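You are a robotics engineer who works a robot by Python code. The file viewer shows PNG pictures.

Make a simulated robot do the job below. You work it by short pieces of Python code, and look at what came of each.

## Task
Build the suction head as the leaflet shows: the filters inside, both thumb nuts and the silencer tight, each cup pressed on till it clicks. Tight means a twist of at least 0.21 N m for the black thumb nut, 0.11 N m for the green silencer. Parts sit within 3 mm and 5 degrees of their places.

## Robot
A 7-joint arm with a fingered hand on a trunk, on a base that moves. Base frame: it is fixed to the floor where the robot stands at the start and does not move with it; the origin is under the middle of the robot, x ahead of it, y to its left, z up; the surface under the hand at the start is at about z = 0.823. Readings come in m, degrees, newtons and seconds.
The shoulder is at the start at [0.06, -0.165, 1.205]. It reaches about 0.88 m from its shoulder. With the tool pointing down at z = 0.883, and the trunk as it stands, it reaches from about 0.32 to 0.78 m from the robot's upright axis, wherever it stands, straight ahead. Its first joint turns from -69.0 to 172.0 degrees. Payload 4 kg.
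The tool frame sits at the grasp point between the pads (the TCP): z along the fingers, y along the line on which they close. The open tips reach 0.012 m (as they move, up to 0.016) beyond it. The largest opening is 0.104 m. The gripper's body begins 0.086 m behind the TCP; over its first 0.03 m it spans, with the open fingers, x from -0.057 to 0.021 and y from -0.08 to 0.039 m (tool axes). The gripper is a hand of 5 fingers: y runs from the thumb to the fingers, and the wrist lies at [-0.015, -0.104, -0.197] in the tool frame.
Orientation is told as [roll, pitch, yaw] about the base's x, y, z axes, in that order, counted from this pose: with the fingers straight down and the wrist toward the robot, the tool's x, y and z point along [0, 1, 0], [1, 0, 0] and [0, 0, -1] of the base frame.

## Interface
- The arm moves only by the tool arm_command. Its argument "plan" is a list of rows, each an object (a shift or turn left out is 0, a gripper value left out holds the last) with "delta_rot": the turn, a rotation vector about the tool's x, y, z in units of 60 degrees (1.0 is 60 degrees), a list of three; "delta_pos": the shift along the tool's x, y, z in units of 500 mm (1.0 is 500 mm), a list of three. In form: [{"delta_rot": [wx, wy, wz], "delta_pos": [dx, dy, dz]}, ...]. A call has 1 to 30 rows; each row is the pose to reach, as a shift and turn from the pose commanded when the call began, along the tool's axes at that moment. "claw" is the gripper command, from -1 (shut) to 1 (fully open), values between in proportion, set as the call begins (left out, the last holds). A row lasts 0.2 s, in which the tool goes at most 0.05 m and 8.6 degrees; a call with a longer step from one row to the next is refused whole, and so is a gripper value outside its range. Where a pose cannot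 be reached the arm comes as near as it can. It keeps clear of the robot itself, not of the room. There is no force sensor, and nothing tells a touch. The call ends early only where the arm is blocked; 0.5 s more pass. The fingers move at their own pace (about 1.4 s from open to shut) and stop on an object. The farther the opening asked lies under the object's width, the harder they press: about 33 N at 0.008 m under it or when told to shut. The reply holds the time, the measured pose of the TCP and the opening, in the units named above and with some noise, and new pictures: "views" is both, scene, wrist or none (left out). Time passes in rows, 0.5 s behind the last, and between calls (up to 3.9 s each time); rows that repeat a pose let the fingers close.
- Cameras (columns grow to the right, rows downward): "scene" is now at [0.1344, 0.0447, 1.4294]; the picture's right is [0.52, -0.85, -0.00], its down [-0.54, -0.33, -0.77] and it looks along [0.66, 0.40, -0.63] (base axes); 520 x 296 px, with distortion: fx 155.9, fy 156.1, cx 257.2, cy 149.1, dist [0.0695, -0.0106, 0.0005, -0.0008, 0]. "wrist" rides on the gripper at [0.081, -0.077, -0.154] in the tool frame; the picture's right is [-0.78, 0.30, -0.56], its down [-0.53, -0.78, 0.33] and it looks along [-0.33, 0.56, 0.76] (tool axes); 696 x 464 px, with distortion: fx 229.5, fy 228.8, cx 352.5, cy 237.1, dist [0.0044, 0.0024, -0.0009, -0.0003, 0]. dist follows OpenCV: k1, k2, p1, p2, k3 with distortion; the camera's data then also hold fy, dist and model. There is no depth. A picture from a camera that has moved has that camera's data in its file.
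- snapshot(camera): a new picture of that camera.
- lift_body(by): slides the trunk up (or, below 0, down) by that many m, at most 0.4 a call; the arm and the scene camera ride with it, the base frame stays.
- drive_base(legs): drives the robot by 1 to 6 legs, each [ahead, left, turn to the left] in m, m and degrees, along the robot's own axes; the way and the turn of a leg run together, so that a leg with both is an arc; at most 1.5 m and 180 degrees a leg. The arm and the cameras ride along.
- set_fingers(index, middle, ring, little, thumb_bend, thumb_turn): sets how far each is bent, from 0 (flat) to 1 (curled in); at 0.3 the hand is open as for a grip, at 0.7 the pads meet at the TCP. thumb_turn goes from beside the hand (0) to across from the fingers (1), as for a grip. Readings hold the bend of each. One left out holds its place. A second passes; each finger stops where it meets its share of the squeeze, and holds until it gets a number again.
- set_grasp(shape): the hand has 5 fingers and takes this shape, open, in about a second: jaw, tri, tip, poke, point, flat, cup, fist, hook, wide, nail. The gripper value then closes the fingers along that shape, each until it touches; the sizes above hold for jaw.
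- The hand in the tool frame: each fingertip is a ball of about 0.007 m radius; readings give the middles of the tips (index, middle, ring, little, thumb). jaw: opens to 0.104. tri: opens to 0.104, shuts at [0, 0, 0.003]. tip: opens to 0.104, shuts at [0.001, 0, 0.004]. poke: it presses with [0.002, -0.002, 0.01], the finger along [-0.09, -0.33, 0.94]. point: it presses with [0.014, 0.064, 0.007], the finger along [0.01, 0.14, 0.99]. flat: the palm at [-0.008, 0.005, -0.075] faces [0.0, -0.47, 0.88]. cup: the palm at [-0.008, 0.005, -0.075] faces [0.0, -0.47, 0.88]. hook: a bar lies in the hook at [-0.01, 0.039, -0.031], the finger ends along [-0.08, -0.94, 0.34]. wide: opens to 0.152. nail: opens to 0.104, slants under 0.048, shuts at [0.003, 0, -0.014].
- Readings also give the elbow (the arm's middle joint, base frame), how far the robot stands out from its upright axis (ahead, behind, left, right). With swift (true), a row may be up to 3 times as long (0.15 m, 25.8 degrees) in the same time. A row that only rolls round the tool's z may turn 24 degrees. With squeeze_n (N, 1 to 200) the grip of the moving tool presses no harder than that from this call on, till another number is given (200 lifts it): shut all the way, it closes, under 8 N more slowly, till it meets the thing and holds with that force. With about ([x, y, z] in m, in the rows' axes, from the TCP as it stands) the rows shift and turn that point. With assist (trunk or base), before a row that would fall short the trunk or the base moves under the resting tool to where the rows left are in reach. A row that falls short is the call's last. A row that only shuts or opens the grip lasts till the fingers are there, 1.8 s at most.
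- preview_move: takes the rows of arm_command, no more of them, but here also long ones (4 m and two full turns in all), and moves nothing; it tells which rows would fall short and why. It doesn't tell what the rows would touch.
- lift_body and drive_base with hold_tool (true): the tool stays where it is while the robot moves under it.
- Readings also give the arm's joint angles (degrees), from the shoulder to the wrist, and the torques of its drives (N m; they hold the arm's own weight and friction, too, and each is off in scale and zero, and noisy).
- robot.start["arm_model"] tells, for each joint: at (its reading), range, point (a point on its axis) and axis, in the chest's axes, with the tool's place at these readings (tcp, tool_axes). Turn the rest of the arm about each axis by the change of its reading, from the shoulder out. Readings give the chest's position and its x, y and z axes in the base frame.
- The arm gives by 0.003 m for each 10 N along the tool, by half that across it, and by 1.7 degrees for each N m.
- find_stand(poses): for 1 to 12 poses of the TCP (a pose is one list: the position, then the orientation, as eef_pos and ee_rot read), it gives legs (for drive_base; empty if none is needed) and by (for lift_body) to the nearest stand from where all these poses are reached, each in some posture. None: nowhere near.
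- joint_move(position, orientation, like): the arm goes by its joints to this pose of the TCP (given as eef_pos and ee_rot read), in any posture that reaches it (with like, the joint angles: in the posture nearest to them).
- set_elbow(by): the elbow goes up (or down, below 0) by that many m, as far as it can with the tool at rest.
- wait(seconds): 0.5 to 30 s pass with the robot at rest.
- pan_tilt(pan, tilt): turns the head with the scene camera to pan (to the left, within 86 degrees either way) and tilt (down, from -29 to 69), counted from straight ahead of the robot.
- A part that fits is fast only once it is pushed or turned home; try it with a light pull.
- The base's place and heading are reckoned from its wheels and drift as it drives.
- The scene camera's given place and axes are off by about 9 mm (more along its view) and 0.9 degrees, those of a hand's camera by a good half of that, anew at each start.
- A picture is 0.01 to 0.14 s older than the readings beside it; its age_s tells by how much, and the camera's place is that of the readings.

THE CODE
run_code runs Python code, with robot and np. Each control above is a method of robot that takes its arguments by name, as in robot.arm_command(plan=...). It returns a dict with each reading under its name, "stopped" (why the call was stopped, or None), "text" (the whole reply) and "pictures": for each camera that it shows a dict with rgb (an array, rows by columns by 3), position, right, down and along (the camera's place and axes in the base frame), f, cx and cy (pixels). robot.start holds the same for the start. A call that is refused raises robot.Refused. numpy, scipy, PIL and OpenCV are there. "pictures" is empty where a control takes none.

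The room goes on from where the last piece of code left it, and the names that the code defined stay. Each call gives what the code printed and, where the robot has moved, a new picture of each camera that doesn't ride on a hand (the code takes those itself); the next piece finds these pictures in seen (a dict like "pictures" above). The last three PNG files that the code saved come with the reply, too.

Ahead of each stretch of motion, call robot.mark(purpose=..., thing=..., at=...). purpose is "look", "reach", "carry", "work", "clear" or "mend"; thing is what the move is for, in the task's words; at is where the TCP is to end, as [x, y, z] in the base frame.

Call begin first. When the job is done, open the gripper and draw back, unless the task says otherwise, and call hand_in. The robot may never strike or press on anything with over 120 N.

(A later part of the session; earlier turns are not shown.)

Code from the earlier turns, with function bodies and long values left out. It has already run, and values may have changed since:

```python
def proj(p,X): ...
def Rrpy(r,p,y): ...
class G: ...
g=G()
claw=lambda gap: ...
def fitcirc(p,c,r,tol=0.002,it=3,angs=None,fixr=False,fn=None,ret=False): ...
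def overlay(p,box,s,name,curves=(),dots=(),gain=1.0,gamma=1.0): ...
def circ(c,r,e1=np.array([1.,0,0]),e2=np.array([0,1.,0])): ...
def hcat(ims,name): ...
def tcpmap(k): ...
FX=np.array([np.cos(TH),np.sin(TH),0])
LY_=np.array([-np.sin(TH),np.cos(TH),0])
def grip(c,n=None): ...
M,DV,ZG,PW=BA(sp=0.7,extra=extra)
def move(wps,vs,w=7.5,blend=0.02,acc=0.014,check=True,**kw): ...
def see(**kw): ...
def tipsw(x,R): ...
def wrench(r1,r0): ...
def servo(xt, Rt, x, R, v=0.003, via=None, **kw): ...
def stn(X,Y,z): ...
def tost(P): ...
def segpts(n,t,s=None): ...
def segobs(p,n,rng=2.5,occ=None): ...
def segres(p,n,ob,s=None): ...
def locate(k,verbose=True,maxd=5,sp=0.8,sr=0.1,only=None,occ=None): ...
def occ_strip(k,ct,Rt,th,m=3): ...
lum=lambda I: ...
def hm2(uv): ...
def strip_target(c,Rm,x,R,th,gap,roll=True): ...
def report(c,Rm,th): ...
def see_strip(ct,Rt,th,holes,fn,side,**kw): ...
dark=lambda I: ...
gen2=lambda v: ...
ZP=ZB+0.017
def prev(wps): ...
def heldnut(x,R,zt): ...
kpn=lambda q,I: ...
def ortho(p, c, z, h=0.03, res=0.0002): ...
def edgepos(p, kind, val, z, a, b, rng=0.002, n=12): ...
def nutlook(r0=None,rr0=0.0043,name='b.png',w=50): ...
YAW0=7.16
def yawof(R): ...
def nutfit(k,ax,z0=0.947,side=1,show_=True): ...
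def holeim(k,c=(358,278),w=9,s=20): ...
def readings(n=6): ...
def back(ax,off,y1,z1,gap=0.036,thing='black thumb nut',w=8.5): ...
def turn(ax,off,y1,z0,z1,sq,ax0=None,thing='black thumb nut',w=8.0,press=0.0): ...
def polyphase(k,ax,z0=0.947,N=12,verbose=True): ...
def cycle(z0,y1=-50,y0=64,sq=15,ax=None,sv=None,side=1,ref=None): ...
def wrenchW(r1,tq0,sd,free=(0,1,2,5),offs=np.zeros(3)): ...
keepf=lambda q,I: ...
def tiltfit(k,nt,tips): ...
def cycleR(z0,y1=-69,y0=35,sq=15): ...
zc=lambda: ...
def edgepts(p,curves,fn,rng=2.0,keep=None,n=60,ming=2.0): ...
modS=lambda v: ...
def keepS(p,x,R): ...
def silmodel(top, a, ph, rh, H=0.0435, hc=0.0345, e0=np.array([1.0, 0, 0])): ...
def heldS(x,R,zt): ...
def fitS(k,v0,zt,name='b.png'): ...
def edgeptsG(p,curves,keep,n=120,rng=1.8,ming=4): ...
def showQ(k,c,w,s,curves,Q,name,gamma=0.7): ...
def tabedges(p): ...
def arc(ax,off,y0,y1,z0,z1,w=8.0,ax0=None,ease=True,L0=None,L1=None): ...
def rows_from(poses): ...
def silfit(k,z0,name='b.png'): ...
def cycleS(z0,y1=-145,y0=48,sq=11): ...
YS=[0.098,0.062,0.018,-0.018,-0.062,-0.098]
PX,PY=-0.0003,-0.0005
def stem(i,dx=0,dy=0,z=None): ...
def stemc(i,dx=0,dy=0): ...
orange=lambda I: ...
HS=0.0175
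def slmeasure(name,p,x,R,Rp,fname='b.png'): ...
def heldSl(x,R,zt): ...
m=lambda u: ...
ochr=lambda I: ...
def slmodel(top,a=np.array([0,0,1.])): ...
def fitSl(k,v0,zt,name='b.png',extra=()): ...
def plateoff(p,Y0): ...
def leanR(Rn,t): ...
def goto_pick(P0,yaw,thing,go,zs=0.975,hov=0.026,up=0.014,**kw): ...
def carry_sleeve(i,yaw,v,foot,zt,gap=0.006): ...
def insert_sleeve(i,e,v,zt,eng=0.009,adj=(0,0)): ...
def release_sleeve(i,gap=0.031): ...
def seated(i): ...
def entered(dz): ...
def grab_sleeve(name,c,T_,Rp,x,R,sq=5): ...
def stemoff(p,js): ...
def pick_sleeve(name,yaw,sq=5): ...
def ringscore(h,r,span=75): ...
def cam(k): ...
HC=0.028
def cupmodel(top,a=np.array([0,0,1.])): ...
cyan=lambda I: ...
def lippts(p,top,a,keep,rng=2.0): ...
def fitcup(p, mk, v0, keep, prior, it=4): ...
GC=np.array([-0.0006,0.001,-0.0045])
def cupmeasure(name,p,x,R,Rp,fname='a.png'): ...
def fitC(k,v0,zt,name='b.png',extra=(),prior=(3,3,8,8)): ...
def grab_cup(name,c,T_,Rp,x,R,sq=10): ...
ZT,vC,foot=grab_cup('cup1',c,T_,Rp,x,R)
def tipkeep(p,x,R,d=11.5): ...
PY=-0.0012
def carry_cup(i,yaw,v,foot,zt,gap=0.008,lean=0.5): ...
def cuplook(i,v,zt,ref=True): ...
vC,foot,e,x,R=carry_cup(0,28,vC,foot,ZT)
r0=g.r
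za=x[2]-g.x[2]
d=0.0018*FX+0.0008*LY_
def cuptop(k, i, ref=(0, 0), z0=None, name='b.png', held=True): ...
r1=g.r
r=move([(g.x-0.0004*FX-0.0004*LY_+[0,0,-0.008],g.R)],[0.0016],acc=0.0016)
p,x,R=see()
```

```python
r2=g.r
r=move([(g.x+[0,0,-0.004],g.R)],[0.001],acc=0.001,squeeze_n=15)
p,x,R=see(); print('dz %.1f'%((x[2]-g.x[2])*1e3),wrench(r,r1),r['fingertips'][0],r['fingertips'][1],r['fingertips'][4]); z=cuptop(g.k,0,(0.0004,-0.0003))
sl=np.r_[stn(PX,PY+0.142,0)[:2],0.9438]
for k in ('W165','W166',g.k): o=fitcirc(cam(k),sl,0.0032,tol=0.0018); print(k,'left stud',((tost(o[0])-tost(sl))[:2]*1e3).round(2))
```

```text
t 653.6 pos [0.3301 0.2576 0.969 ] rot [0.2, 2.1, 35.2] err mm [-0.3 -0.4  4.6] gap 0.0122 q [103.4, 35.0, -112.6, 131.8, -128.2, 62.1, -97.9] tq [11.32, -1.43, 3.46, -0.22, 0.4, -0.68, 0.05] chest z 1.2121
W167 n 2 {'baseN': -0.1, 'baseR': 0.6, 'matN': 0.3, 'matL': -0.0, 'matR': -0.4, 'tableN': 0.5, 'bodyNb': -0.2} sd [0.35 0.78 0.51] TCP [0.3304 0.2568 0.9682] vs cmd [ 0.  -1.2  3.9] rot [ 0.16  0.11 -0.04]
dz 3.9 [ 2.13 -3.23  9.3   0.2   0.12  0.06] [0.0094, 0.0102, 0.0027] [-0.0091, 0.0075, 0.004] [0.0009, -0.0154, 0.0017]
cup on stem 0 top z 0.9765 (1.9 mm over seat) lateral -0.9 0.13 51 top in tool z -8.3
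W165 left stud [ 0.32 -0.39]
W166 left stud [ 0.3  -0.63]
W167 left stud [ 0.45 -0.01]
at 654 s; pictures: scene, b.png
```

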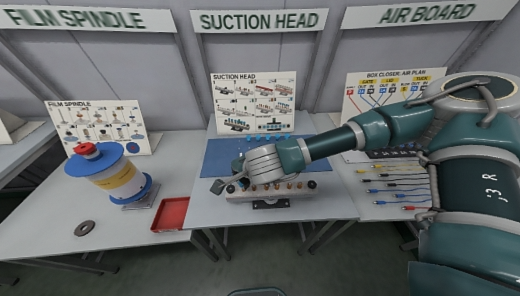

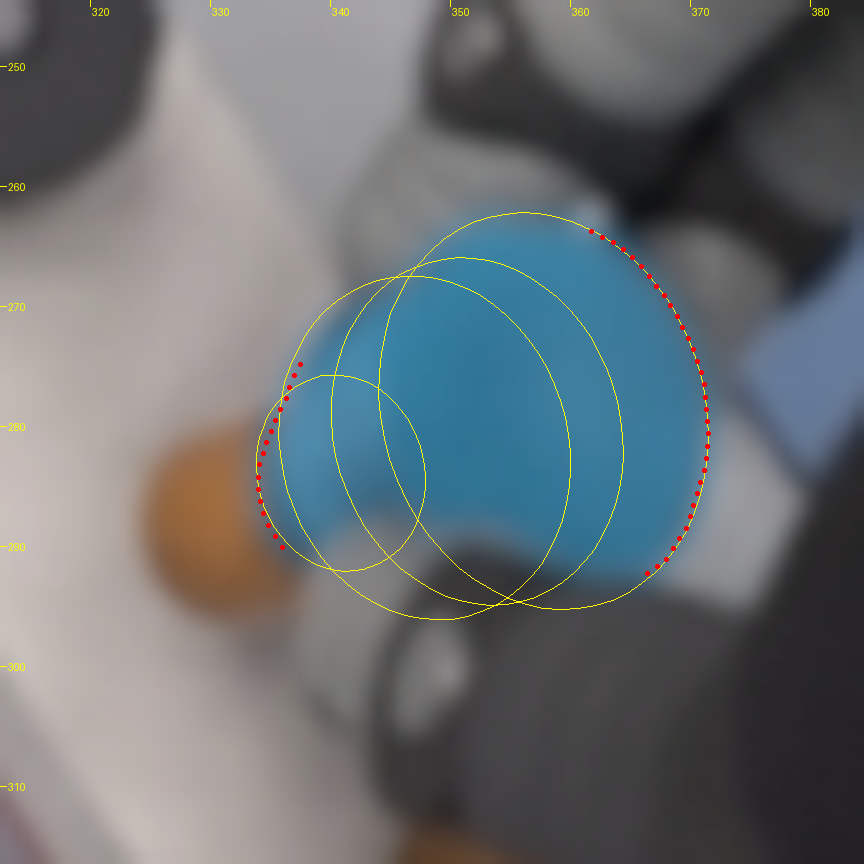

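```python
r3=g.r
r=move([(g.x+[0,0,-0.0035],g.R)],[0.001],acc=0.001,squeeze_n=20)
p,x,R=see(); print('dz %.1f'%((x[2]-g.x[2])*1e3),wrench(r,r1),r['fingertips'][0],r['fingertips'][1],r['fingertips'][4]); z=cuptop(g.k,0,(0.0004,-0.0003))
o=fitcirc(p,sl,0.0032,tol=0.0018); print('left stud',((tost(o[0])-tost(sl))[:2]*1e3).round(2))
hcat([overlay(cam(k),(316,255,378,305),12,None,gamma=0.7) for k in ('W167',g.k)],'a.png')
```

```text
t 654.7 pos [0.3301 0.2576 0.9686] rot [0.3, 2.0, 35.2] err mm [-0.3 -0.4  7.7] gap 0.0121 q [103.3, 35.1, -112.7, 131.7, -128.5, 61.9, -98.0] tq [10.54, -0.52, 1.97, -0.58, 0.59, -0.54, 0.09] chest z 1.211
W168 n 1 {'baseN': -0.1, 'baseL': 0.5, 'baseR': 0.3, 'matN': 0.3, 'matL': -0.1, 'matR': -0.4, 'tableN': 0.2, 'bodyNb': -0.1} sd [0.35 0.69 0.48] TCP [0.3305 0.2561 0.9678] vs cmd [ 0.1 -1.9  6.9] rot [ 0.29 -0.03  0.15]
dz 6.9 [ 1.07  0.22 12.14 -0.37 -0.01 -0.2 ] [0.0073, 0.0101, 0.0026] [-0.0091, 0.0075, 0.004] [0.0009, -0.0154, 0.0017]
cup on stem 0 top z 0.9767 (2.0 mm over seat) lateral -0.2 0.17 48 top in tool z -8.9
left stud [ 0.3  -0.68]
at 655 s; pictures: scene, b.png, a.png
```

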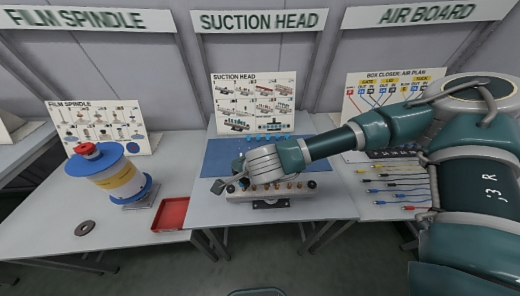

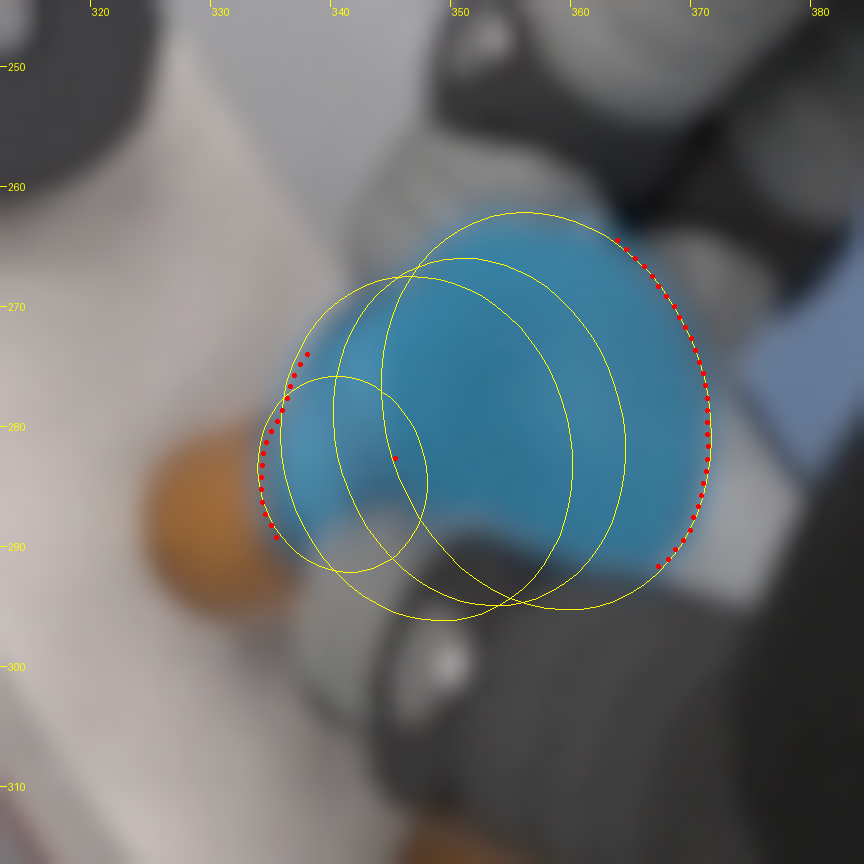

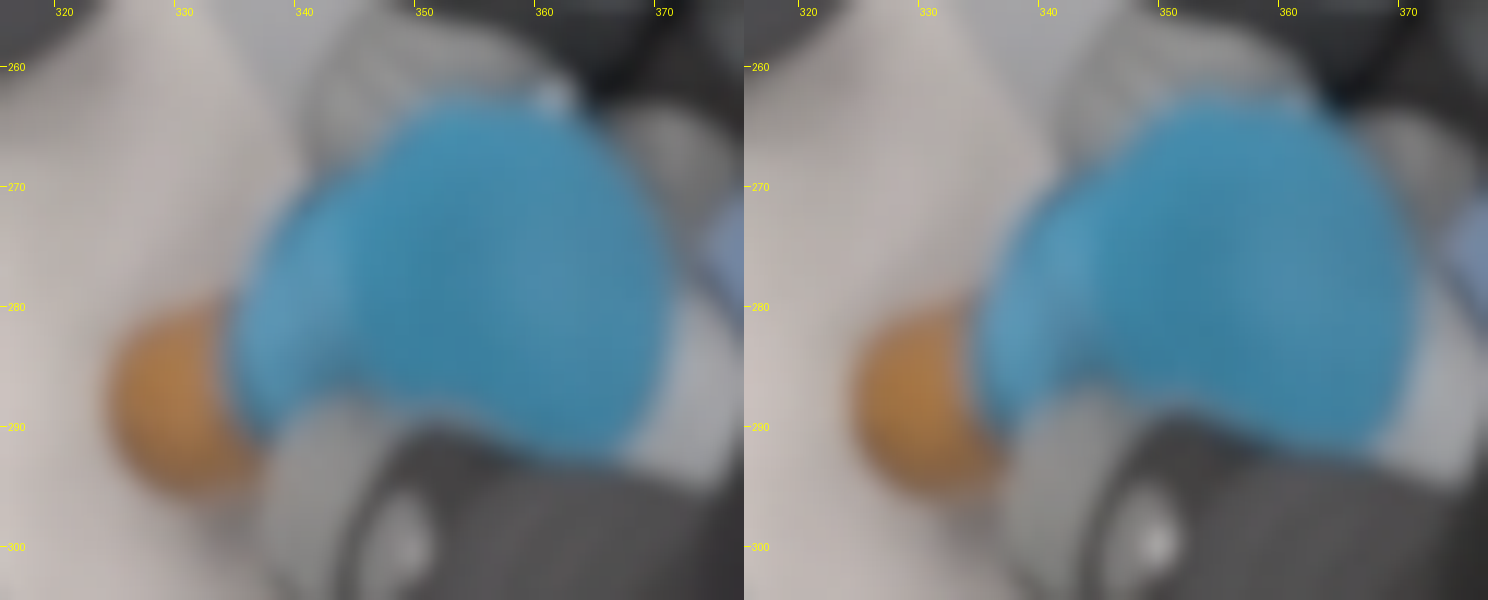

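```python
r4=g.r; zt_=0.9678-0.0008+0.0022
r=move([(np.r_[g.x[:2],zt_],g.R)],[0.002],acc=0.002,squeeze_n=12)
p,x,R=see(); print('dz %.1f'%((x[2]-g.x[2])*1e3),wrench(r,r1),r['fingertips'][0],r['fingertips'][1],r['fingertips'][4]); z=cuptop(g.k,0,(0.0004,-0.0003))
o=fitcirc(p,sl,0.0032,tol=0.0018); print('left stud',((tost(o[0])-tost(sl))[:2]*1e3).round(2))
hcat([overlay(cam(k),(316,255,378,305),12,None,gamma=0.7) for k in ('W168',g.k)],'a.png')
```

```text
t 656.2 pos [0.3297 0.2574 0.9693] rot [0.3, 2.3, 35.2] err mm [-0.7 -0.6  0.1] gap 0.0118 q [103.6, 35.3, -112.5, 132.0, -127.8, 62.1, -98.2] tq [14.31, 0.41, 5.63, 0.46, 0.03, -0.48, 0.13] chest z 1.2113
W169 n 1 {'baseN': -0.1, 'baseL': 0.5, 'baseR': 0.3, 'matN': 0.3, 'matL': -0.0, 'matR': -0.4, 'tableN': 0.3, 'bodyNb': -0.1} sd [0.34 0.71 0.43] TCP [0.3303 0.2557 0.9688] vs cmd [-0.1 -2.3 -0.4] rot [0.16 0.28 0.13]
dz -0.4 [ 5.2   3.31 -0.28 -0.61  0.43 -0.07] [0.0093, 0.011, 0.0033] [-0.0091, 0.0075, 0.004] [0.0024, -0.0147, 0.002]
cup on stem 0 top z 0.9767 (2.0 mm over seat) lateral -0.3 0.17 50 top in tool z -7.9
left stud [ 0.38 -0.56]
at 656 s; pictures: scene, b.png, a.png
```

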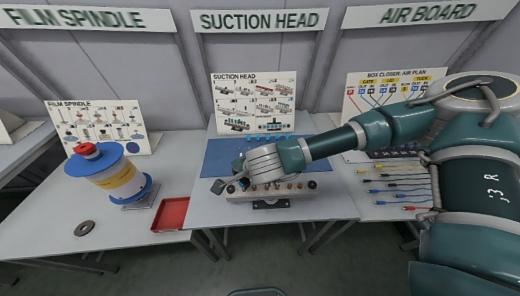

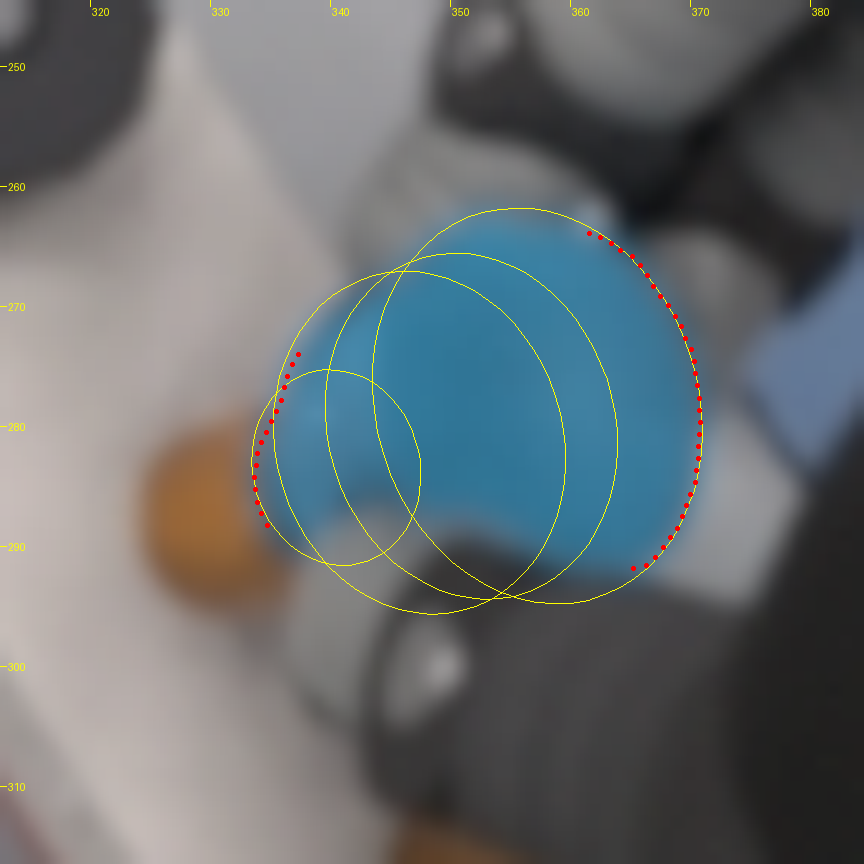

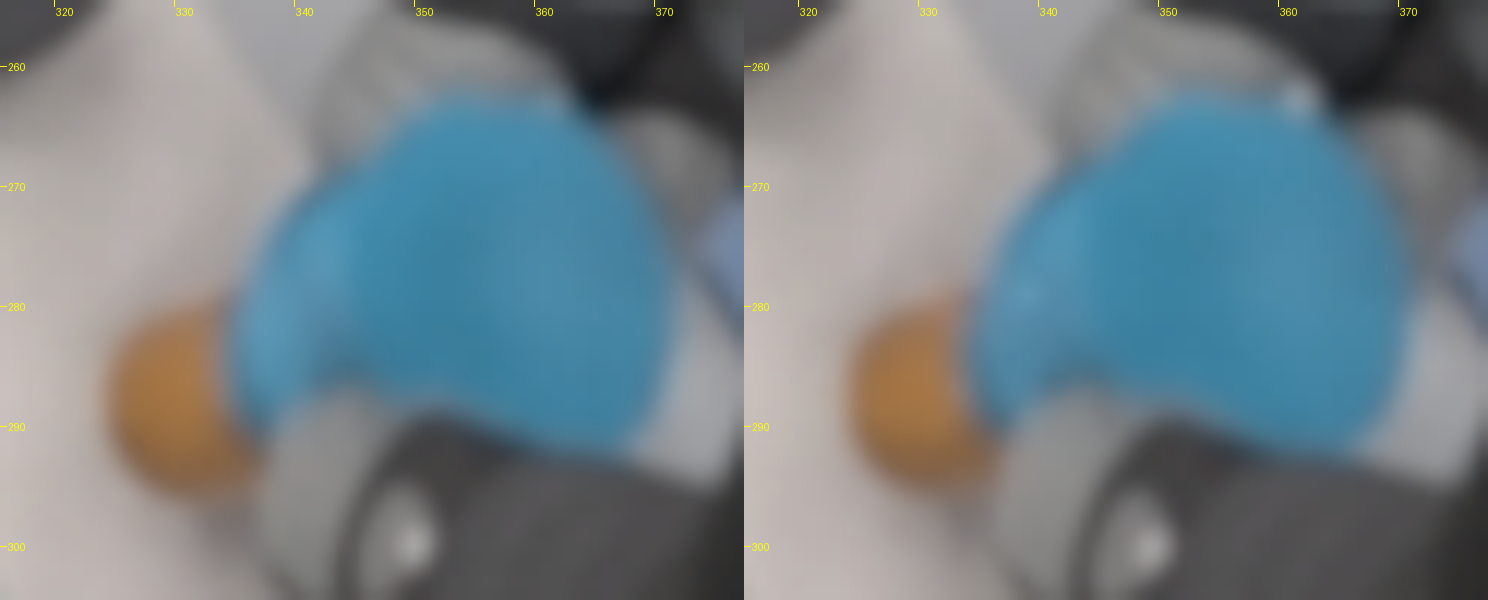

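```python
r5=g.r
r=move([(g.x+[0,0,0.0015],g.R)],[0.001],acc=0.001)
p,x,R=see(); print('dz %.1f'%((x[2]-g.x[2])*1e3),wrench(r,r1),wrench(r,r5),r['fingertips'][0],r['fingertips'][1],r['fingertips'][4]); z=cuptop(g.k,0,(0.0004,-0.0003))
o=fitcirc(p,sl,0.0032,tol=0.0018); print('left stud',((tost(o[0])-tost(sl))[:2]*1e3).round(2))
```

```text
t 656.9 pos [0.3296 0.2572 0.9696] rot [0.3, 2.5, 35.2] err mm [-0.8 -0.8 -1.1] gap 0.0116 q [103.6, 35.3, -112.5, 132.0, -127.7, 62.1, -98.2] tq [14.86, -0.64, 7.67, -0.7, -0.34, -0.68, 0.11] chest z 1.2113
W170 n 2 {'baseN': -0.2, 'baseL': 0.5, 'baseR': 0.3, 'matN': 0.3, 'matL': -0.1, 'matR': -0.4, 'tableN': 0.5, 'bodyNb': -0.1} sd [0.31 0.65 0.43] TCP [0.3301 0.2555 0.969 ] vs cmd [-0.3 -2.6 -1.7] rot [0.13 0.34 0.16]
dz -1.7 [ 1.84 -3.33 -1.92  0.18 -0.07  0.21] [-3.35 -6.64 -1.64  0.79 -0.5   0.28] [0.0093, 0.011, 0.0033] [-0.0089, 0.0085, 0.0025] [0.0024, -0.0147, 0.002]
cup on stem 0 top z 0.9767 (2.0 mm over seat) lateral -0.2 0.14 50 top in tool z -7.7
left stud [ 0.28 -0.46]
at 657 s; pictures: scene, b.png
```

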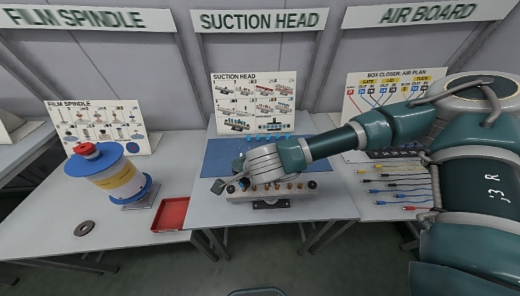

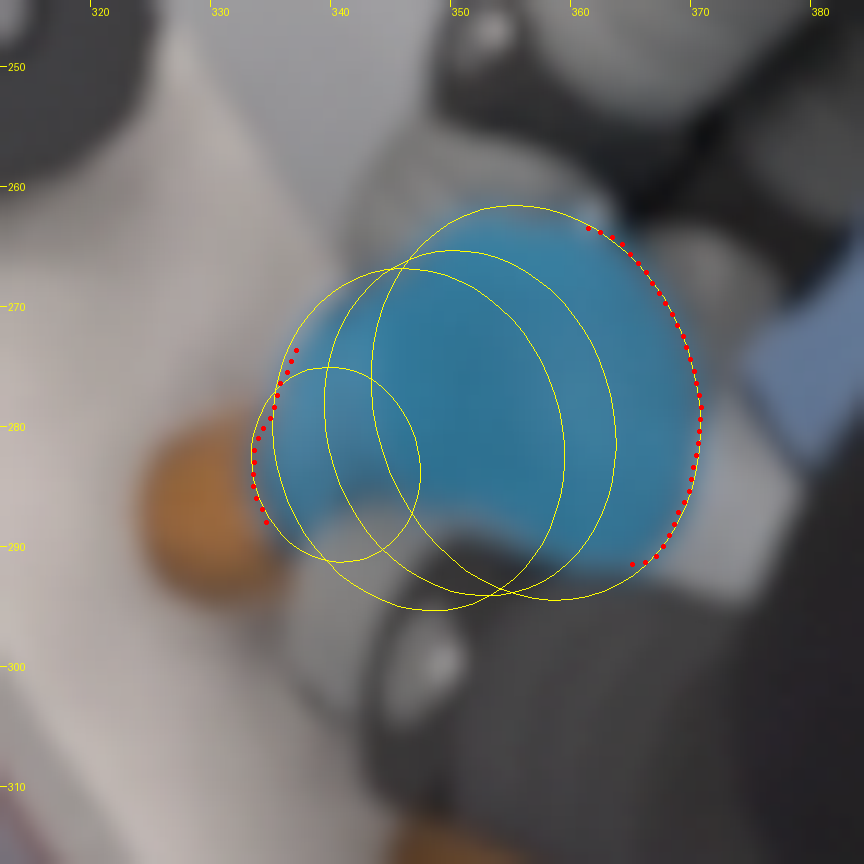

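```python
robot.mark(purpose='clear',thing='blue cup',at=g.x.round(4).tolist())
r6=g.r; r=grip(claw(0.040),10); p,x,R=see(); print('dz %.1f'%((x[2]-g.x[2])*1e3),'force before opening',wrench(r6,r))
z=cuptop(g.k,0,(0.0004,-0.0003),held=False)
o=fitcirc(p,sl,0.0032,tol=0.0018); print('left stud',((tost(o[0])-tost(sl))[:2]*1e3).round(2))
overlay(p,(310,250,380,310),14,'a.png',slmodel(np.r_[stem(0,0.0004,-0.0003)[:2],ZP+HS]),gamma=0.7)
```

```text
grip t 658.5 gap 0.0408 tips [0.0095, 0.0271, 0.0035] [-0.0083, 0.0283, 0.0045] [0.0002, -0.027, 0.0027] tq [15.21, 0.66, 6.29, -0.71, -0.41, -0.25, 0.01]
W171 n 2 {'baseN': -0.1, 'baseL': 0.5, 'baseR': 0.2, 'matN': 0.2, 'matL': -0.1, 'matR': -0.4, 'tableN': 0.5, 'bodyNb': -0.2} sd [0.33 0.67 0.45] TCP [0.3303 0.2559 0.9702] vs cmd [-0.1 -2.2 -0.5] rot [0.13 0.34 0.08]
dz -0.5 force before opening [-0.41 -5.81 -0.42  0.51 -0.3   0.31]
cup on stem 0 top z 0.9771 (2.5 mm over seat) lateral 0.9 0.25 110 top in tool z -6.9
left stud [ 0.5  -0.57]
at 659 s; pictures: scene, b.png, a.png
```

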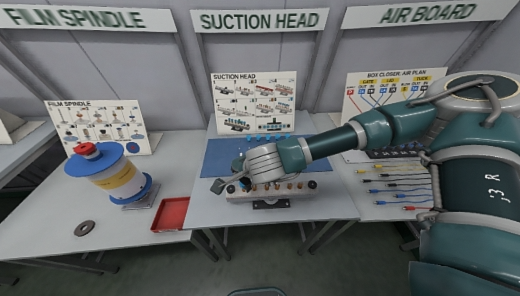

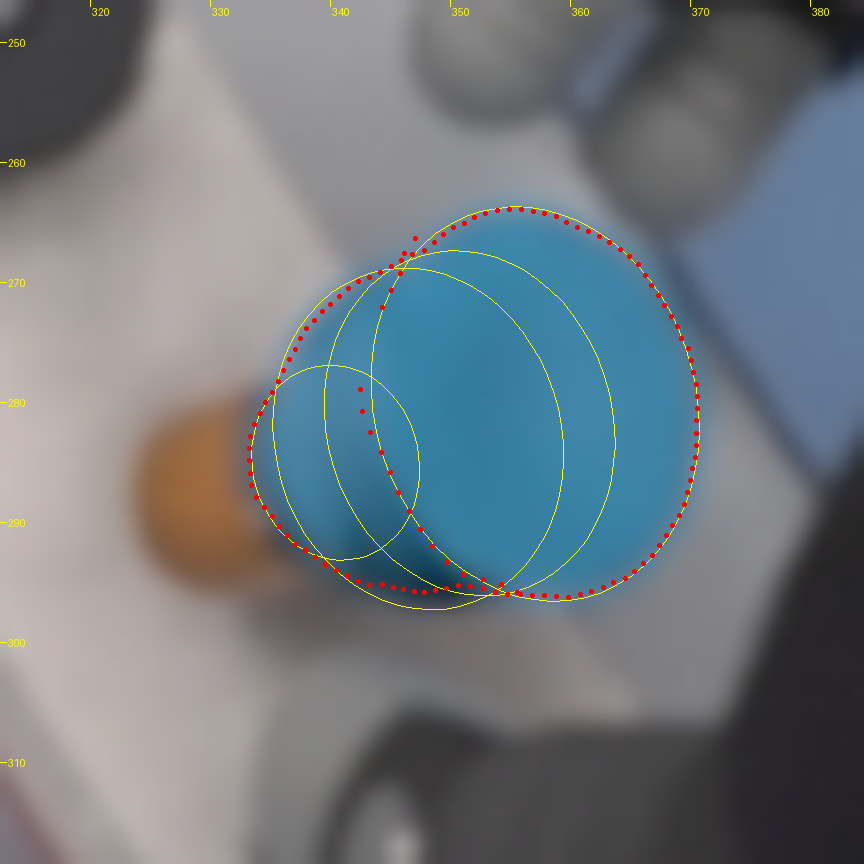

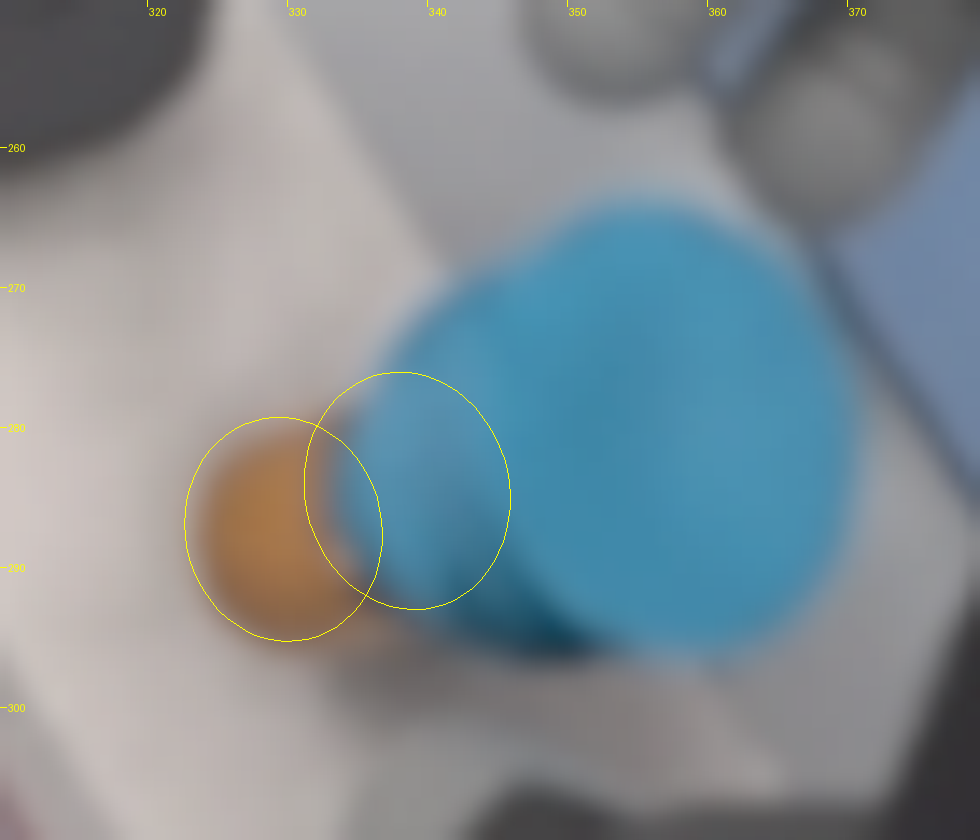

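```python
def pick_cup(name,yaw):
    Rp=goto_pick(PW[name],yaw,'blue cup',GC,hov=0.028,up=0.023,zs=1.0)
    p,x,R=see(); c,T_=cupmeasure(name,p,x,R,Rp)
    assert np.linalg.norm(c-PW[name])<0.002
    return grab_cup(name,c,T_,Rp,x,R)
GC=np.array([-0.0004,-0.0008,-0.0045])
ZT,vC,foot=pick_cup('cup2',5)
assert abs(vC[0])<3.5 and abs(vC[1])<4 and np.abs(vC[2:]).max()<8
vP=vC.copy()
vC,foot,e,x,R=carry_cup(1,28,vC,foot,ZT,lean=0.8)
cuptop(g.k,0,(0.0004,-0.0003),held=False,name=None)
```

```text
t 662.2 pos [0.6455 0.2767 0.9089] rot [-0.2, 0.0, 12.2] err mm [-3.2  0.8  0.3] gap 0.0406 q [89.8, 13.6, -111.2, 59.3, -111.0, 46.2, -123.7] tq [22.6, 0.42, 6.08, -2.43, -0.14, -0.62, 0.03] chest z 1.2122
W172 n 6 {'matL': 0.1} sd [0.34 0.4  0.25] TCP [0.6464 0.2762 0.9076] vs cmd [-2.3  0.4 -1. ] rot [-0.22  0.14  0.19]
cup2 [648.   275.29  -0.72   0.54] 0.15 104 13 map [0.648  0.2753 0.8851]
t 663.7 pos [0.6513 0.2762 0.883 ] rot [-0.1, 0.1, 12.2] err mm [0.3 0.7 1.9] gap 0.0406 q [87.0, 12.4, -111.8, 56.2, -112.0, 43.9, -123.8] tq [23.21, 0.85, 5.21, -2.62, -0.33, -0.58, 0.07] chest z 1.2122
grip t 665.6 gap 0.0181 tips [0.01, 0.0149, 0.0033] [-0.0094, 0.0147, 0.0029] [0.0006, -0.0188, 0.0025] tq [22.78, 1.03, 6.0, -2.18, -0.23, -0.52, 0.03]
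W173 n 5 {'matL': 0.1} sd [0.32 0.37 0.23] TCP [0.6494 0.2761 0.8806] vs cmd [-1.5  0.6 -0.5] rot [-0.33  0.2   0.33]
top in tool [-0.0004 -0.0016 -0.0044]
cup [-1.46 -0.74  0.35 -2.64] 0.15 81 2 foot in tool [-0.0013 -0.002   0.0236] world [0.6477 0.2743 0.857 ]
t 670.0 pos [0.3303 0.2234 0.9882] rot [-0.4, -1.7, 35.2] err mm [-2.1  0.3  1.4] gap 0.0185 q [106.2, 43.9, -113.6, 137.9, -131.3, 61.3, -100.0] tq [13.75, 0.11, 6.24, -1.27, -0.53, -0.26, 0.11] chest z 1.2105
W174 n 2 {'baseN': 0.1, 'baseL': 0.2, 'baseR': 0.2, 'matN': 0.3, 'matL': -0.0, 'matR': -0.3, 'tableN': -0.4, 'bodyNb': -0.0} sd [0.34 0.58 0.52] TCP [0.3316 0.2217 0.9873] vs cmd [-0.8 -1.3  0.5] rot [-0.2   0.29  0.08]
cup [-1.42 -0.74 -0.12 -2.09] 0.16 81 8 foot in tool [-0.0015 -0.0018  0.0236] world [0.3317 0.2198 0.9637]
foot-stem st [-0.78 -1.34  8.52] axis st [-0.1 -0.5] plate [-22.07, 21.01] [0.0078, 0.0141, 0.0043] [-0.0089, 0.015, 0.0042] [0.0006, -0.0188, 0.0025]
left stud [ 0.27 -0.03] [ 0.003   0.0353 48.    ]
cup on stem 0 top z 0.9767 (2.0 mm over seat) lateral 0.5 0.29 108 top in tool z 10.7
at 670 s; pictures: scene, c.png, b.png, a.png
```

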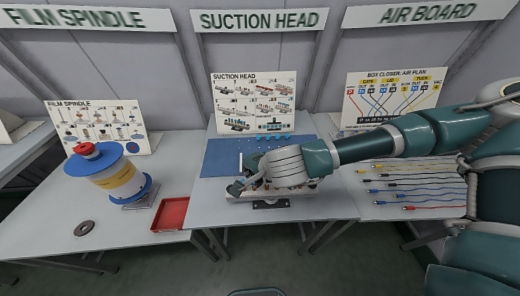

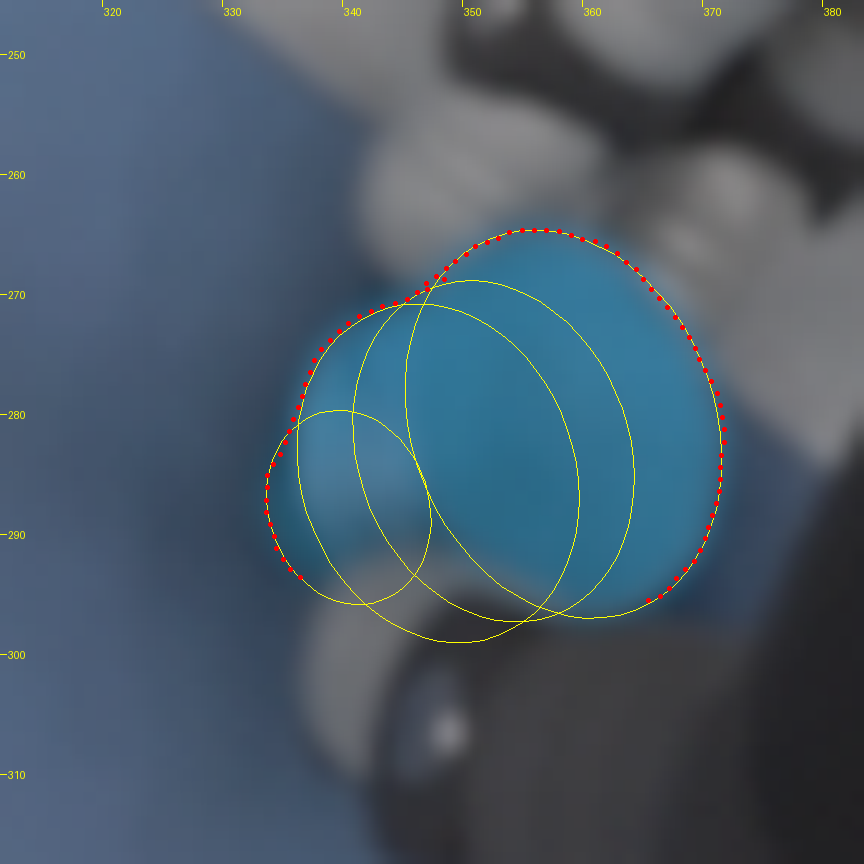

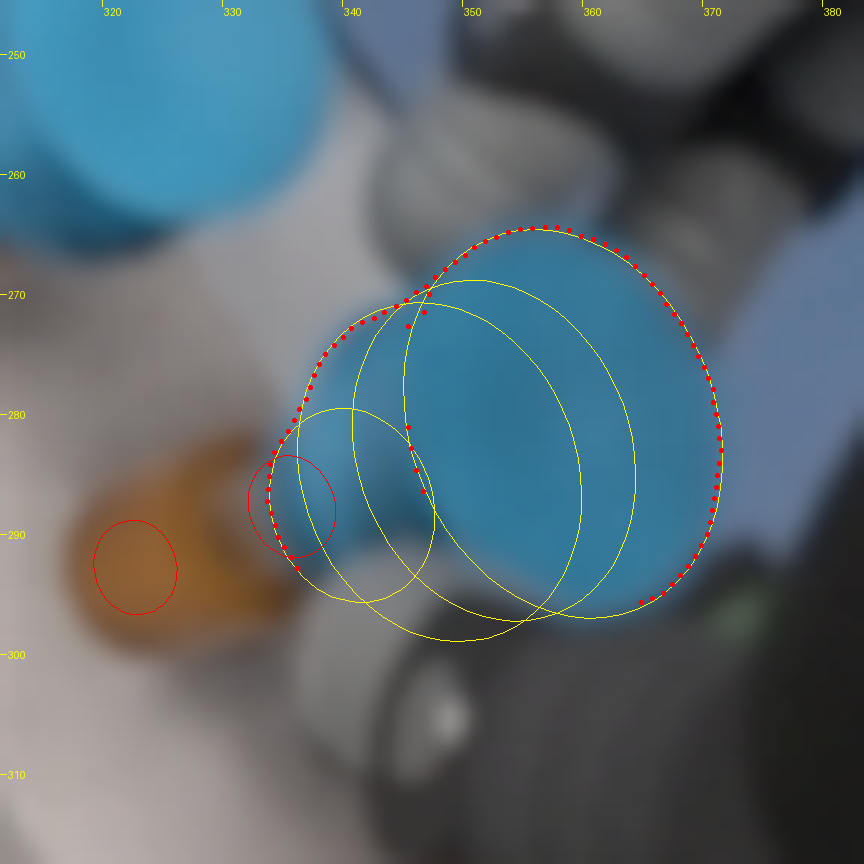

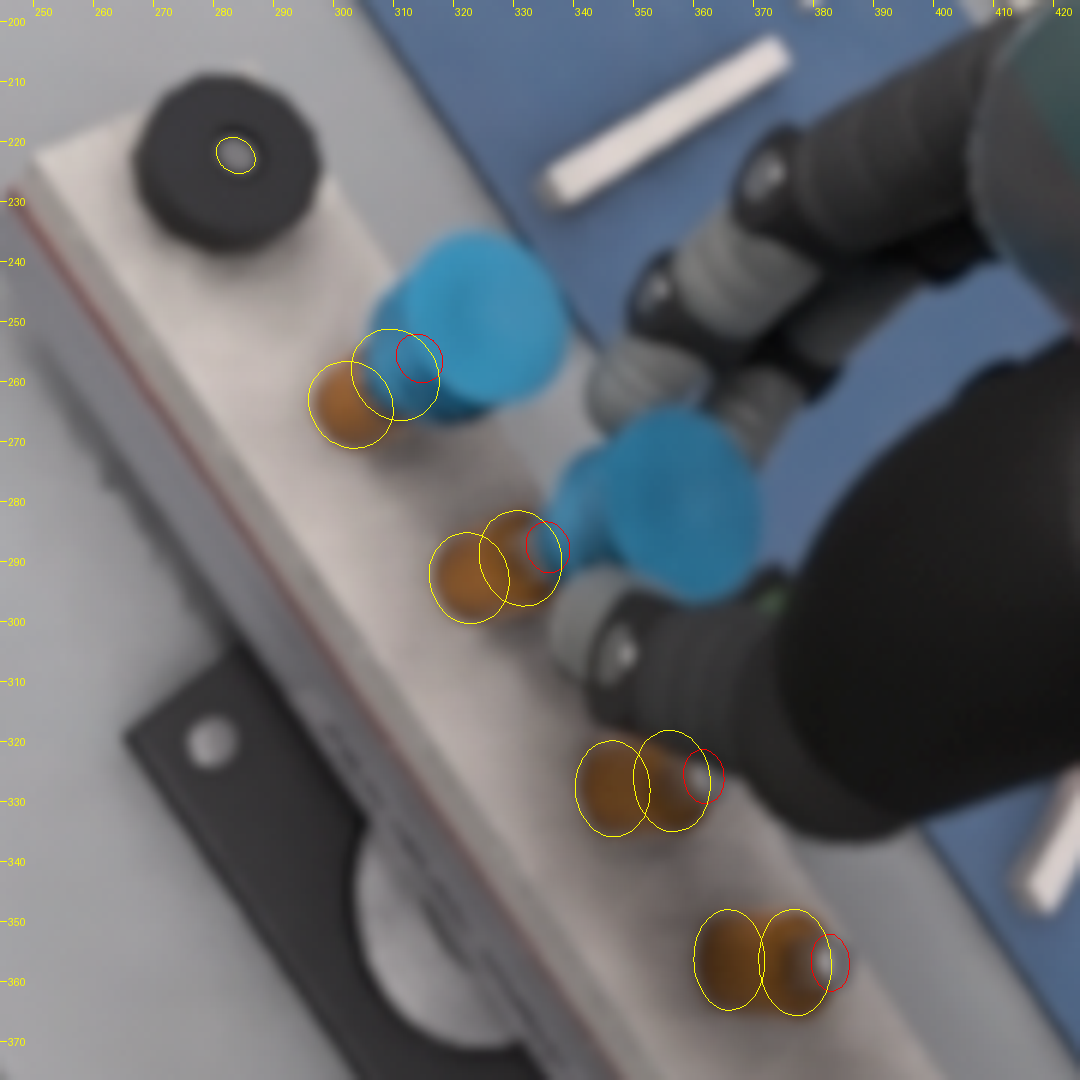

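```python
REF=(0.0003,0.0)
def state_cup(i,r0):
    p,x,R=see(verbose=False); z=cuptop(g.k,i,REF,z0=float(x[2]+0.006)); t=g.r['fingertips']
    print('   cmd z %.4f TCP %.4f dz %.1f read %.1f'%(g.x[2],x[2],(x[2]-g.x[2])*1e3,(g.r['eef_pos'][2]-g.x[2])*1e3),'F',wrench(g.r,r0)[:3],'span %.1f'%(((t[0][1]+t[1][1])/2-t[4][1])*1e3)); return z,x
r0=g.r; d=(REF[0]-e[0])*FX+(REF[1]-e[1])*LY_
r=move([(g.x+d+[0,0,-(e[2]-0.002)],g.R),(g.x+d+[0,0,-(e[2]+0.0035)],g.R)],[0.003,0.002],blend=0.0005,acc=0.002)
z,x=state_cup(1,r0); r1=g.r
robot.mark(purpose='work',thing='blue cup',at=(g.x+[0,0,-0.005]).round(4).tolist())
t=g.r['fingertips']; assert (t[0][1]+t[1][1])/2-t[4][1]<0.030
for k in range(3):
    r=move([(g.x+[0,0,-0.0018],g.R)],[0.001],acc=0.001); z,x=state_cup(1,r1)
    if z<0.9772: break
```

```text
t 672.3 pos [0.3322 0.225  0.9757] rot [-0.4, -1.7, 35.2] err mm [-1.1  0.5  0.9] gap 0.0157 q [104.2, 43.1, -114.1, 137.2, -133.9, 61.4, -99.0] tq [14.04, -0.62, 6.26, -0.74, -0.38, -0.44, 0.1] chest z 1.2105
cup on stem 1 top z 0.9797 (5.0 mm over seat) lateral -0.6 0.23 54 top in tool z -4.3
   cmd z 0.9748 TCP 0.9754 dz 0.6 read 0.9 F [ 0.86 -1.75 -1.3 ] span 29.9
t 673.3 pos [0.3321 0.2251 0.9736] rot [-0.4, -1.7, 35.2] err mm [-1.2  0.6  0.6] gap 0.015 q [103.9, 43.1, -114.2, 137.0, -134.2, 61.2, -99.0] tq [13.82, -0.14, 5.81, -0.5, -0.49, -0.32, 0.09] chest z 1.2105
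cup on stem 1 top z 0.9784 (3.7 mm over seat) lateral -1.1 0.24 53 top in tool z -5.0
   cmd z 0.9730 TCP 0.9734 dz 0.4 read 0.6 F [1.25 2.27 1.2 ] span 29.2
t 674.3 pos [0.3335 0.2245 0.9716] rot [-0.4, -1.7, 35.2] err mm [ 0.2 -0.   0.4] gap 0.015 q [103.7, 43.1, -114.3, 137.0, -134.6, 61.2, -99.0] tq [13.19, -0.12, 5.67, -0.76, -0.33, -0.38, 0.14] chest z 1.2105
cup on stem 1 top z 0.9775 (2.9 mm over seat) lateral -1.1 0.25 47 top in tool z -5.1
   cmd z 0.9712 TCP 0.9725 dz 1.3 read 0.4 F [0.36 1.77 2.6 ] span 28.9
t 675.0 pos [0.3318 0.2246 0.9718] rot [-0.3, -1.9, 35.2] err mm [-1.5  0.1  2.4] gap 0.0149 q [103.5, 43.2, -114.4, 137.0, -134.9, 61.1, -98.9] tq [12.72, 0.22, 4.44, -1.41, -0.21, -0.32, 0.08] chest z 1.2101
cup on stem 1 top z 0.9765 (1.9 mm over seat) lateral -0.1 0.34 52 top in tool z -5.3
   cmd z 0.9694 TCP 0.9713 dz 1.9 read 2.4 F [-1.73  3.52  4.98] span 29.2
at 675 s; pictures: scene, b.png
```

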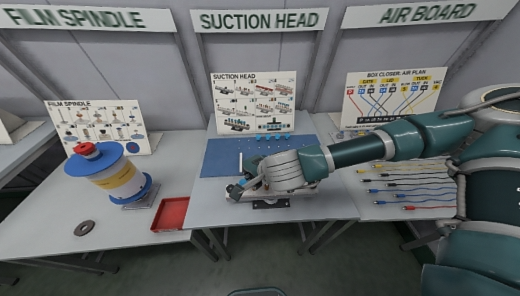

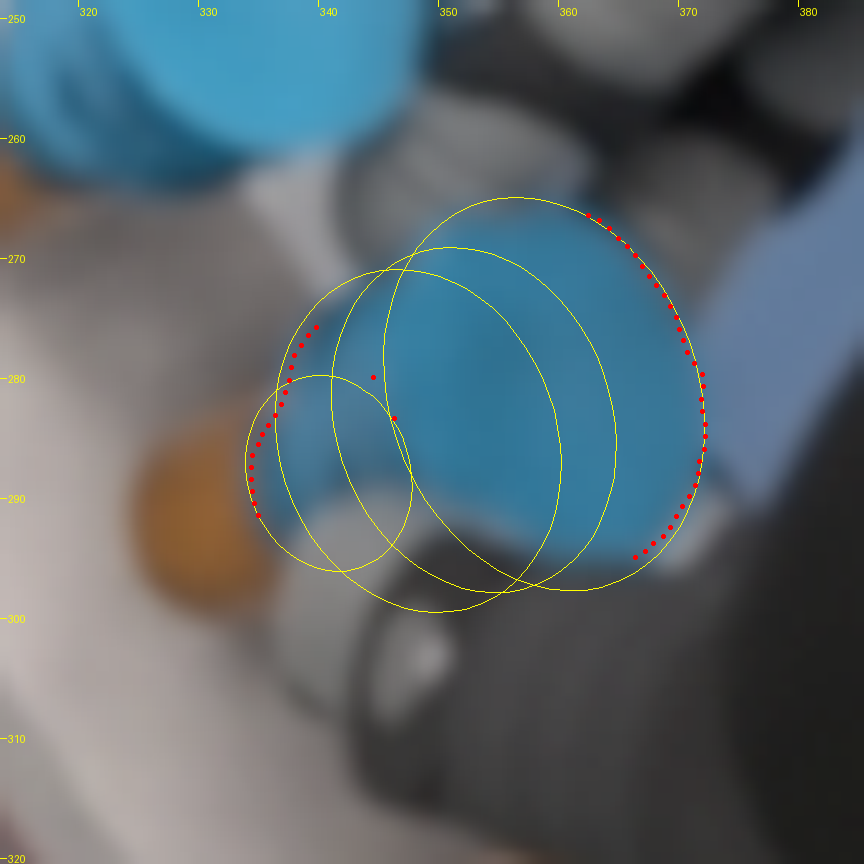

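```python
r=move([(g.x+[0,0,-0.0035],g.R)],[0.0012],acc=0.0012,squeeze_n=15); z,x=state_cup(1,r1); zp=x[2]
r=move([(np.r_[g.x[:2],zp+0.0022],g.R)],[0.002],acc=0.002); z2,x=state_cup(1,r1)
```

```text
t 675.8 pos [0.3327 0.2251 0.9714] rot [-0.3, -2.0, 35.2] err mm [-0.6  0.6  5.5] gap 0.015 q [103.2, 43.2, -114.4, 136.9, -135.3, 61.0, -98.9] tq [10.65, -0.95, 3.08, -1.62, -0.07, -0.39, 0.06] chest z 1.2098
cup on stem 1 top z 0.9765 (1.9 mm over seat) lateral 0.0 0.2 51 top in tool z -6.0
   cmd z 0.9659 TCP 0.9705 dz 4.6 read 5.5 F [-2.49 -0.84 12.11] span 27.3
t 677.0 pos [0.3328 0.2242 0.9716] rot [-0.3, -1.7, 35.0] err mm [-0.5 -0.3 -1.1] gap 0.0144 q [103.5, 43.3, -114.2, 137.0, -134.5, 61.2, -99.1] tq [15.99, -0.69, 8.24, -0.85, -1.02, -0.66, 0.21] chest z 1.2105
cup on stem 1 top z 0.9770 (2.4 mm over seat) lateral 0.4 0.16 51 top in tool z -5.5
   cmd z 0.9727 TCP 0.9716 dz -1.1 read -1.1 F [-0.06 -1.17 -4.78] span 28.2
at 677 s; pictures: scene, b.png
```

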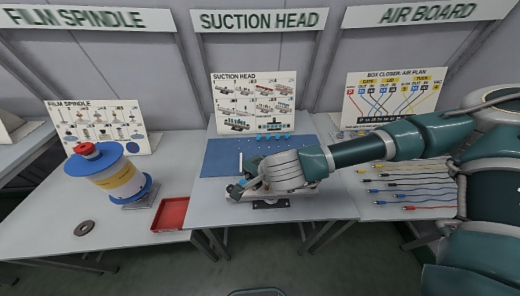

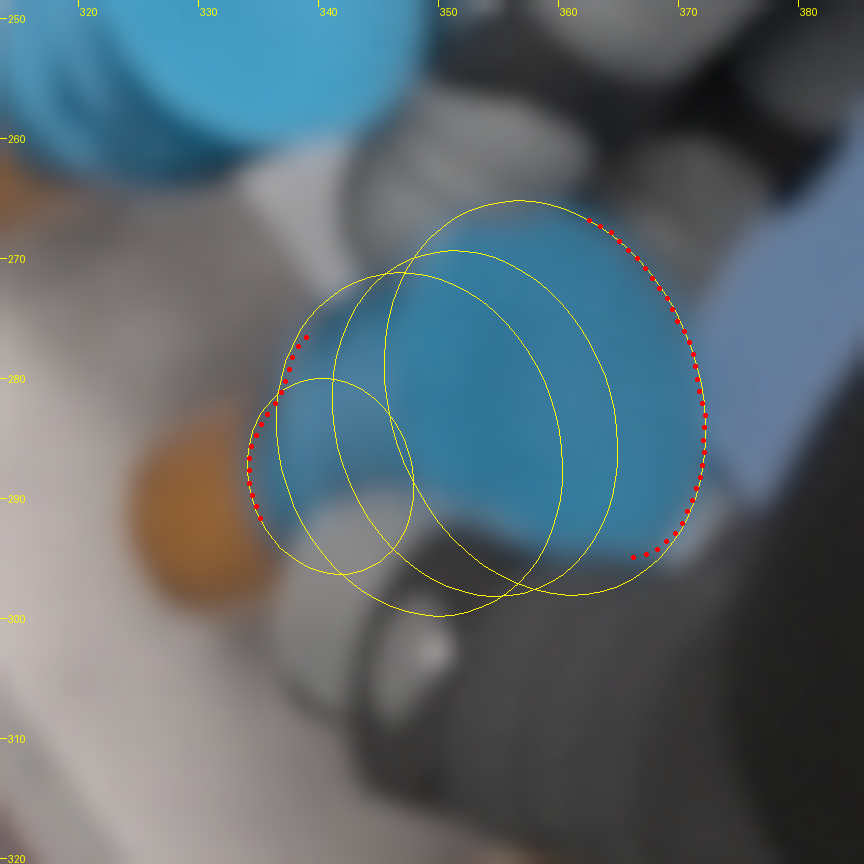

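```python
CV={0:['W171','W174'],1:[]}
def release_cup(i,gap=0.040):
    robot.mark(purpose='clear',thing='blue cup',at=g.x.round(4).tolist())
    r6=g.r; z0=g.tx[2]; r=grip(claw(gap),10); p,x,R=see(verbose=False); print('hand rose %.1f mm'%((x[2]-z0)*1e3))
    zs=[cuptop(g.k,j,REF,held=False,name=None) for j in range(i+1)]; return zs[-1]
z=release_cup(1); assert z<0.9775
ZT,vC,foot=pick_cup('cup3',3)
assert abs(vC[0])<3.5 and abs(vC[1])<4 and np.abs(vC[2:]).max()<8
vC,foot,e,x,R=carry_cup(2,30,vC,foot,ZT,lean=0.8)
for j in (0,1): cuptop(g.k,j,REF,held=False,name=None)
```

```text
grip t 678.5 gap 0.0406 tips [0.0091, 0.0275, 0.0044] [-0.009, 0.027, 0.004] [-0.0002, -0.0278, 0.0031] tq [13.96, 0.42, 6.18, -0.66, -0.44, -0.22, 0.06]
hand rose 1.0 mm
cup on stem 0 top z 0.9772 (2.5 mm over seat) lateral 0.8 0.23 107 top in tool z -4.6
cup on stem 1 top z 0.9769 (2.3 mm over seat) lateral 0.8 0.24 91 top in tool z -4.4
t 682.3 pos [0.6543 0.226  0.9081] rot [0.2, 0.0, 10.3] err mm [-0.8 -0.3 -0.4] gap 0.0406 q [90.5, 19.6, -111.7, 62.7, -111.3, 45.2, -123.9] tq [22.52, 1.1, 6.35, -2.39, -0.25, -0.57, 0.18] chest z 1.212
W182 n 6 {'matR': -0.3} sd [0.34 0.33 0.24] TCP [0.6543 0.2269 0.9073] vs cmd [-0.8  0.7 -1.2] rot [0.18 0.13 0.13]
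cup3 [654.22 225.55  -0.15   0.43] 0.14 101 8 map [0.6544 0.2257 0.885 ]
t 683.9 pos [0.6552 0.2266 0.8808] rot [-0.4, 0.1, 10.3] err mm [-0.5  1.2 -0.5] gap 0.0406 q [88.0, 18.4, -112.4, 60.3, -112.7, 43.4, -123.5] tq [22.22, 0.44, 6.27, -2.62, -0.18, -0.58, 0.03] chest z 1.212
grip t 685.4 gap 0.0206 tips [0.0091, 0.0151, 0.0029] [-0.0088, 0.0143, 0.0044] [-0.0002, -0.0207, 0.0027] tq [22.44, 0.83, 6.13, -2.4, -0.24, -0.53, 0.06]
W183 n 4 {} sd [0.33 0.39 0.53] TCP [0.6551 0.2266 0.8816] vs cmd [-0.6  1.1  0.3] rot [-0.23  0.22  0.22]
top in tool [-0.0009 -0.001  -0.0034]
cup [-1.32 -2.24 -0.41  1.05] 0.14 82 4 foot in tool [-0.0015 -0.0017  0.0246] world [0.6536 0.2246 0.857 ]
t 689.8 pos [0.338  0.1791 0.9882] rot [0.3, 0.9, 37.3] err mm [-0.6 -0.8  0.5] gap 0.0173 q [107.5, 53.6, -114.6, 137.4, -124.5, 56.2, -113.7] tq [13.15, -0.82, 6.09, -1.03, -0.41, -0.41, 0.14] chest z 1.2108
W184 n 3 {'baseN': -0.0, 'baseL': -0.2, 'baseR': 0.2, 'matN': 0.4, 'matL': -0.1, 'matR': -0.1, 'tableN': 0.2, 'bodyNb': -0.2} sd [0.4  0.48 0.56] TCP [0.3389 0.1796 0.9869] vs cmd [ 0.4 -0.3 -0.8] rot [ 0.03 -0.1   0.21]
cup [-0.76 -1.14 -0.34 -0.83] 0.17 81 7 foot in tool [-0.0009 -0.0015  0.0246] world [0.3379 0.1779 0.9623]
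foot-stem st [0.23 0.24 7.18] axis st [-1.3 -0.8] plate [-22.12, 20.73] [0.0091, 0.0142, 0.0045] [-0.0088, 0.0143, 0.0044] [-0.0002, -0.0193, 0.0038]
left stud [ 0.27 -0.02] [ 0.003   0.0355 48.    ]
cup on stem 0 top z 0.9761 (1.5 mm over seat) lateral 0.7 0.25 107 top in tool z 10.8
cup on stem 1 top z 0.9761 (1.5 mm over seat) lateral 0.4 0.29 110 top in tool z 10.8
at 690 s; pictures: scene, c.png, b.png, a.png
```

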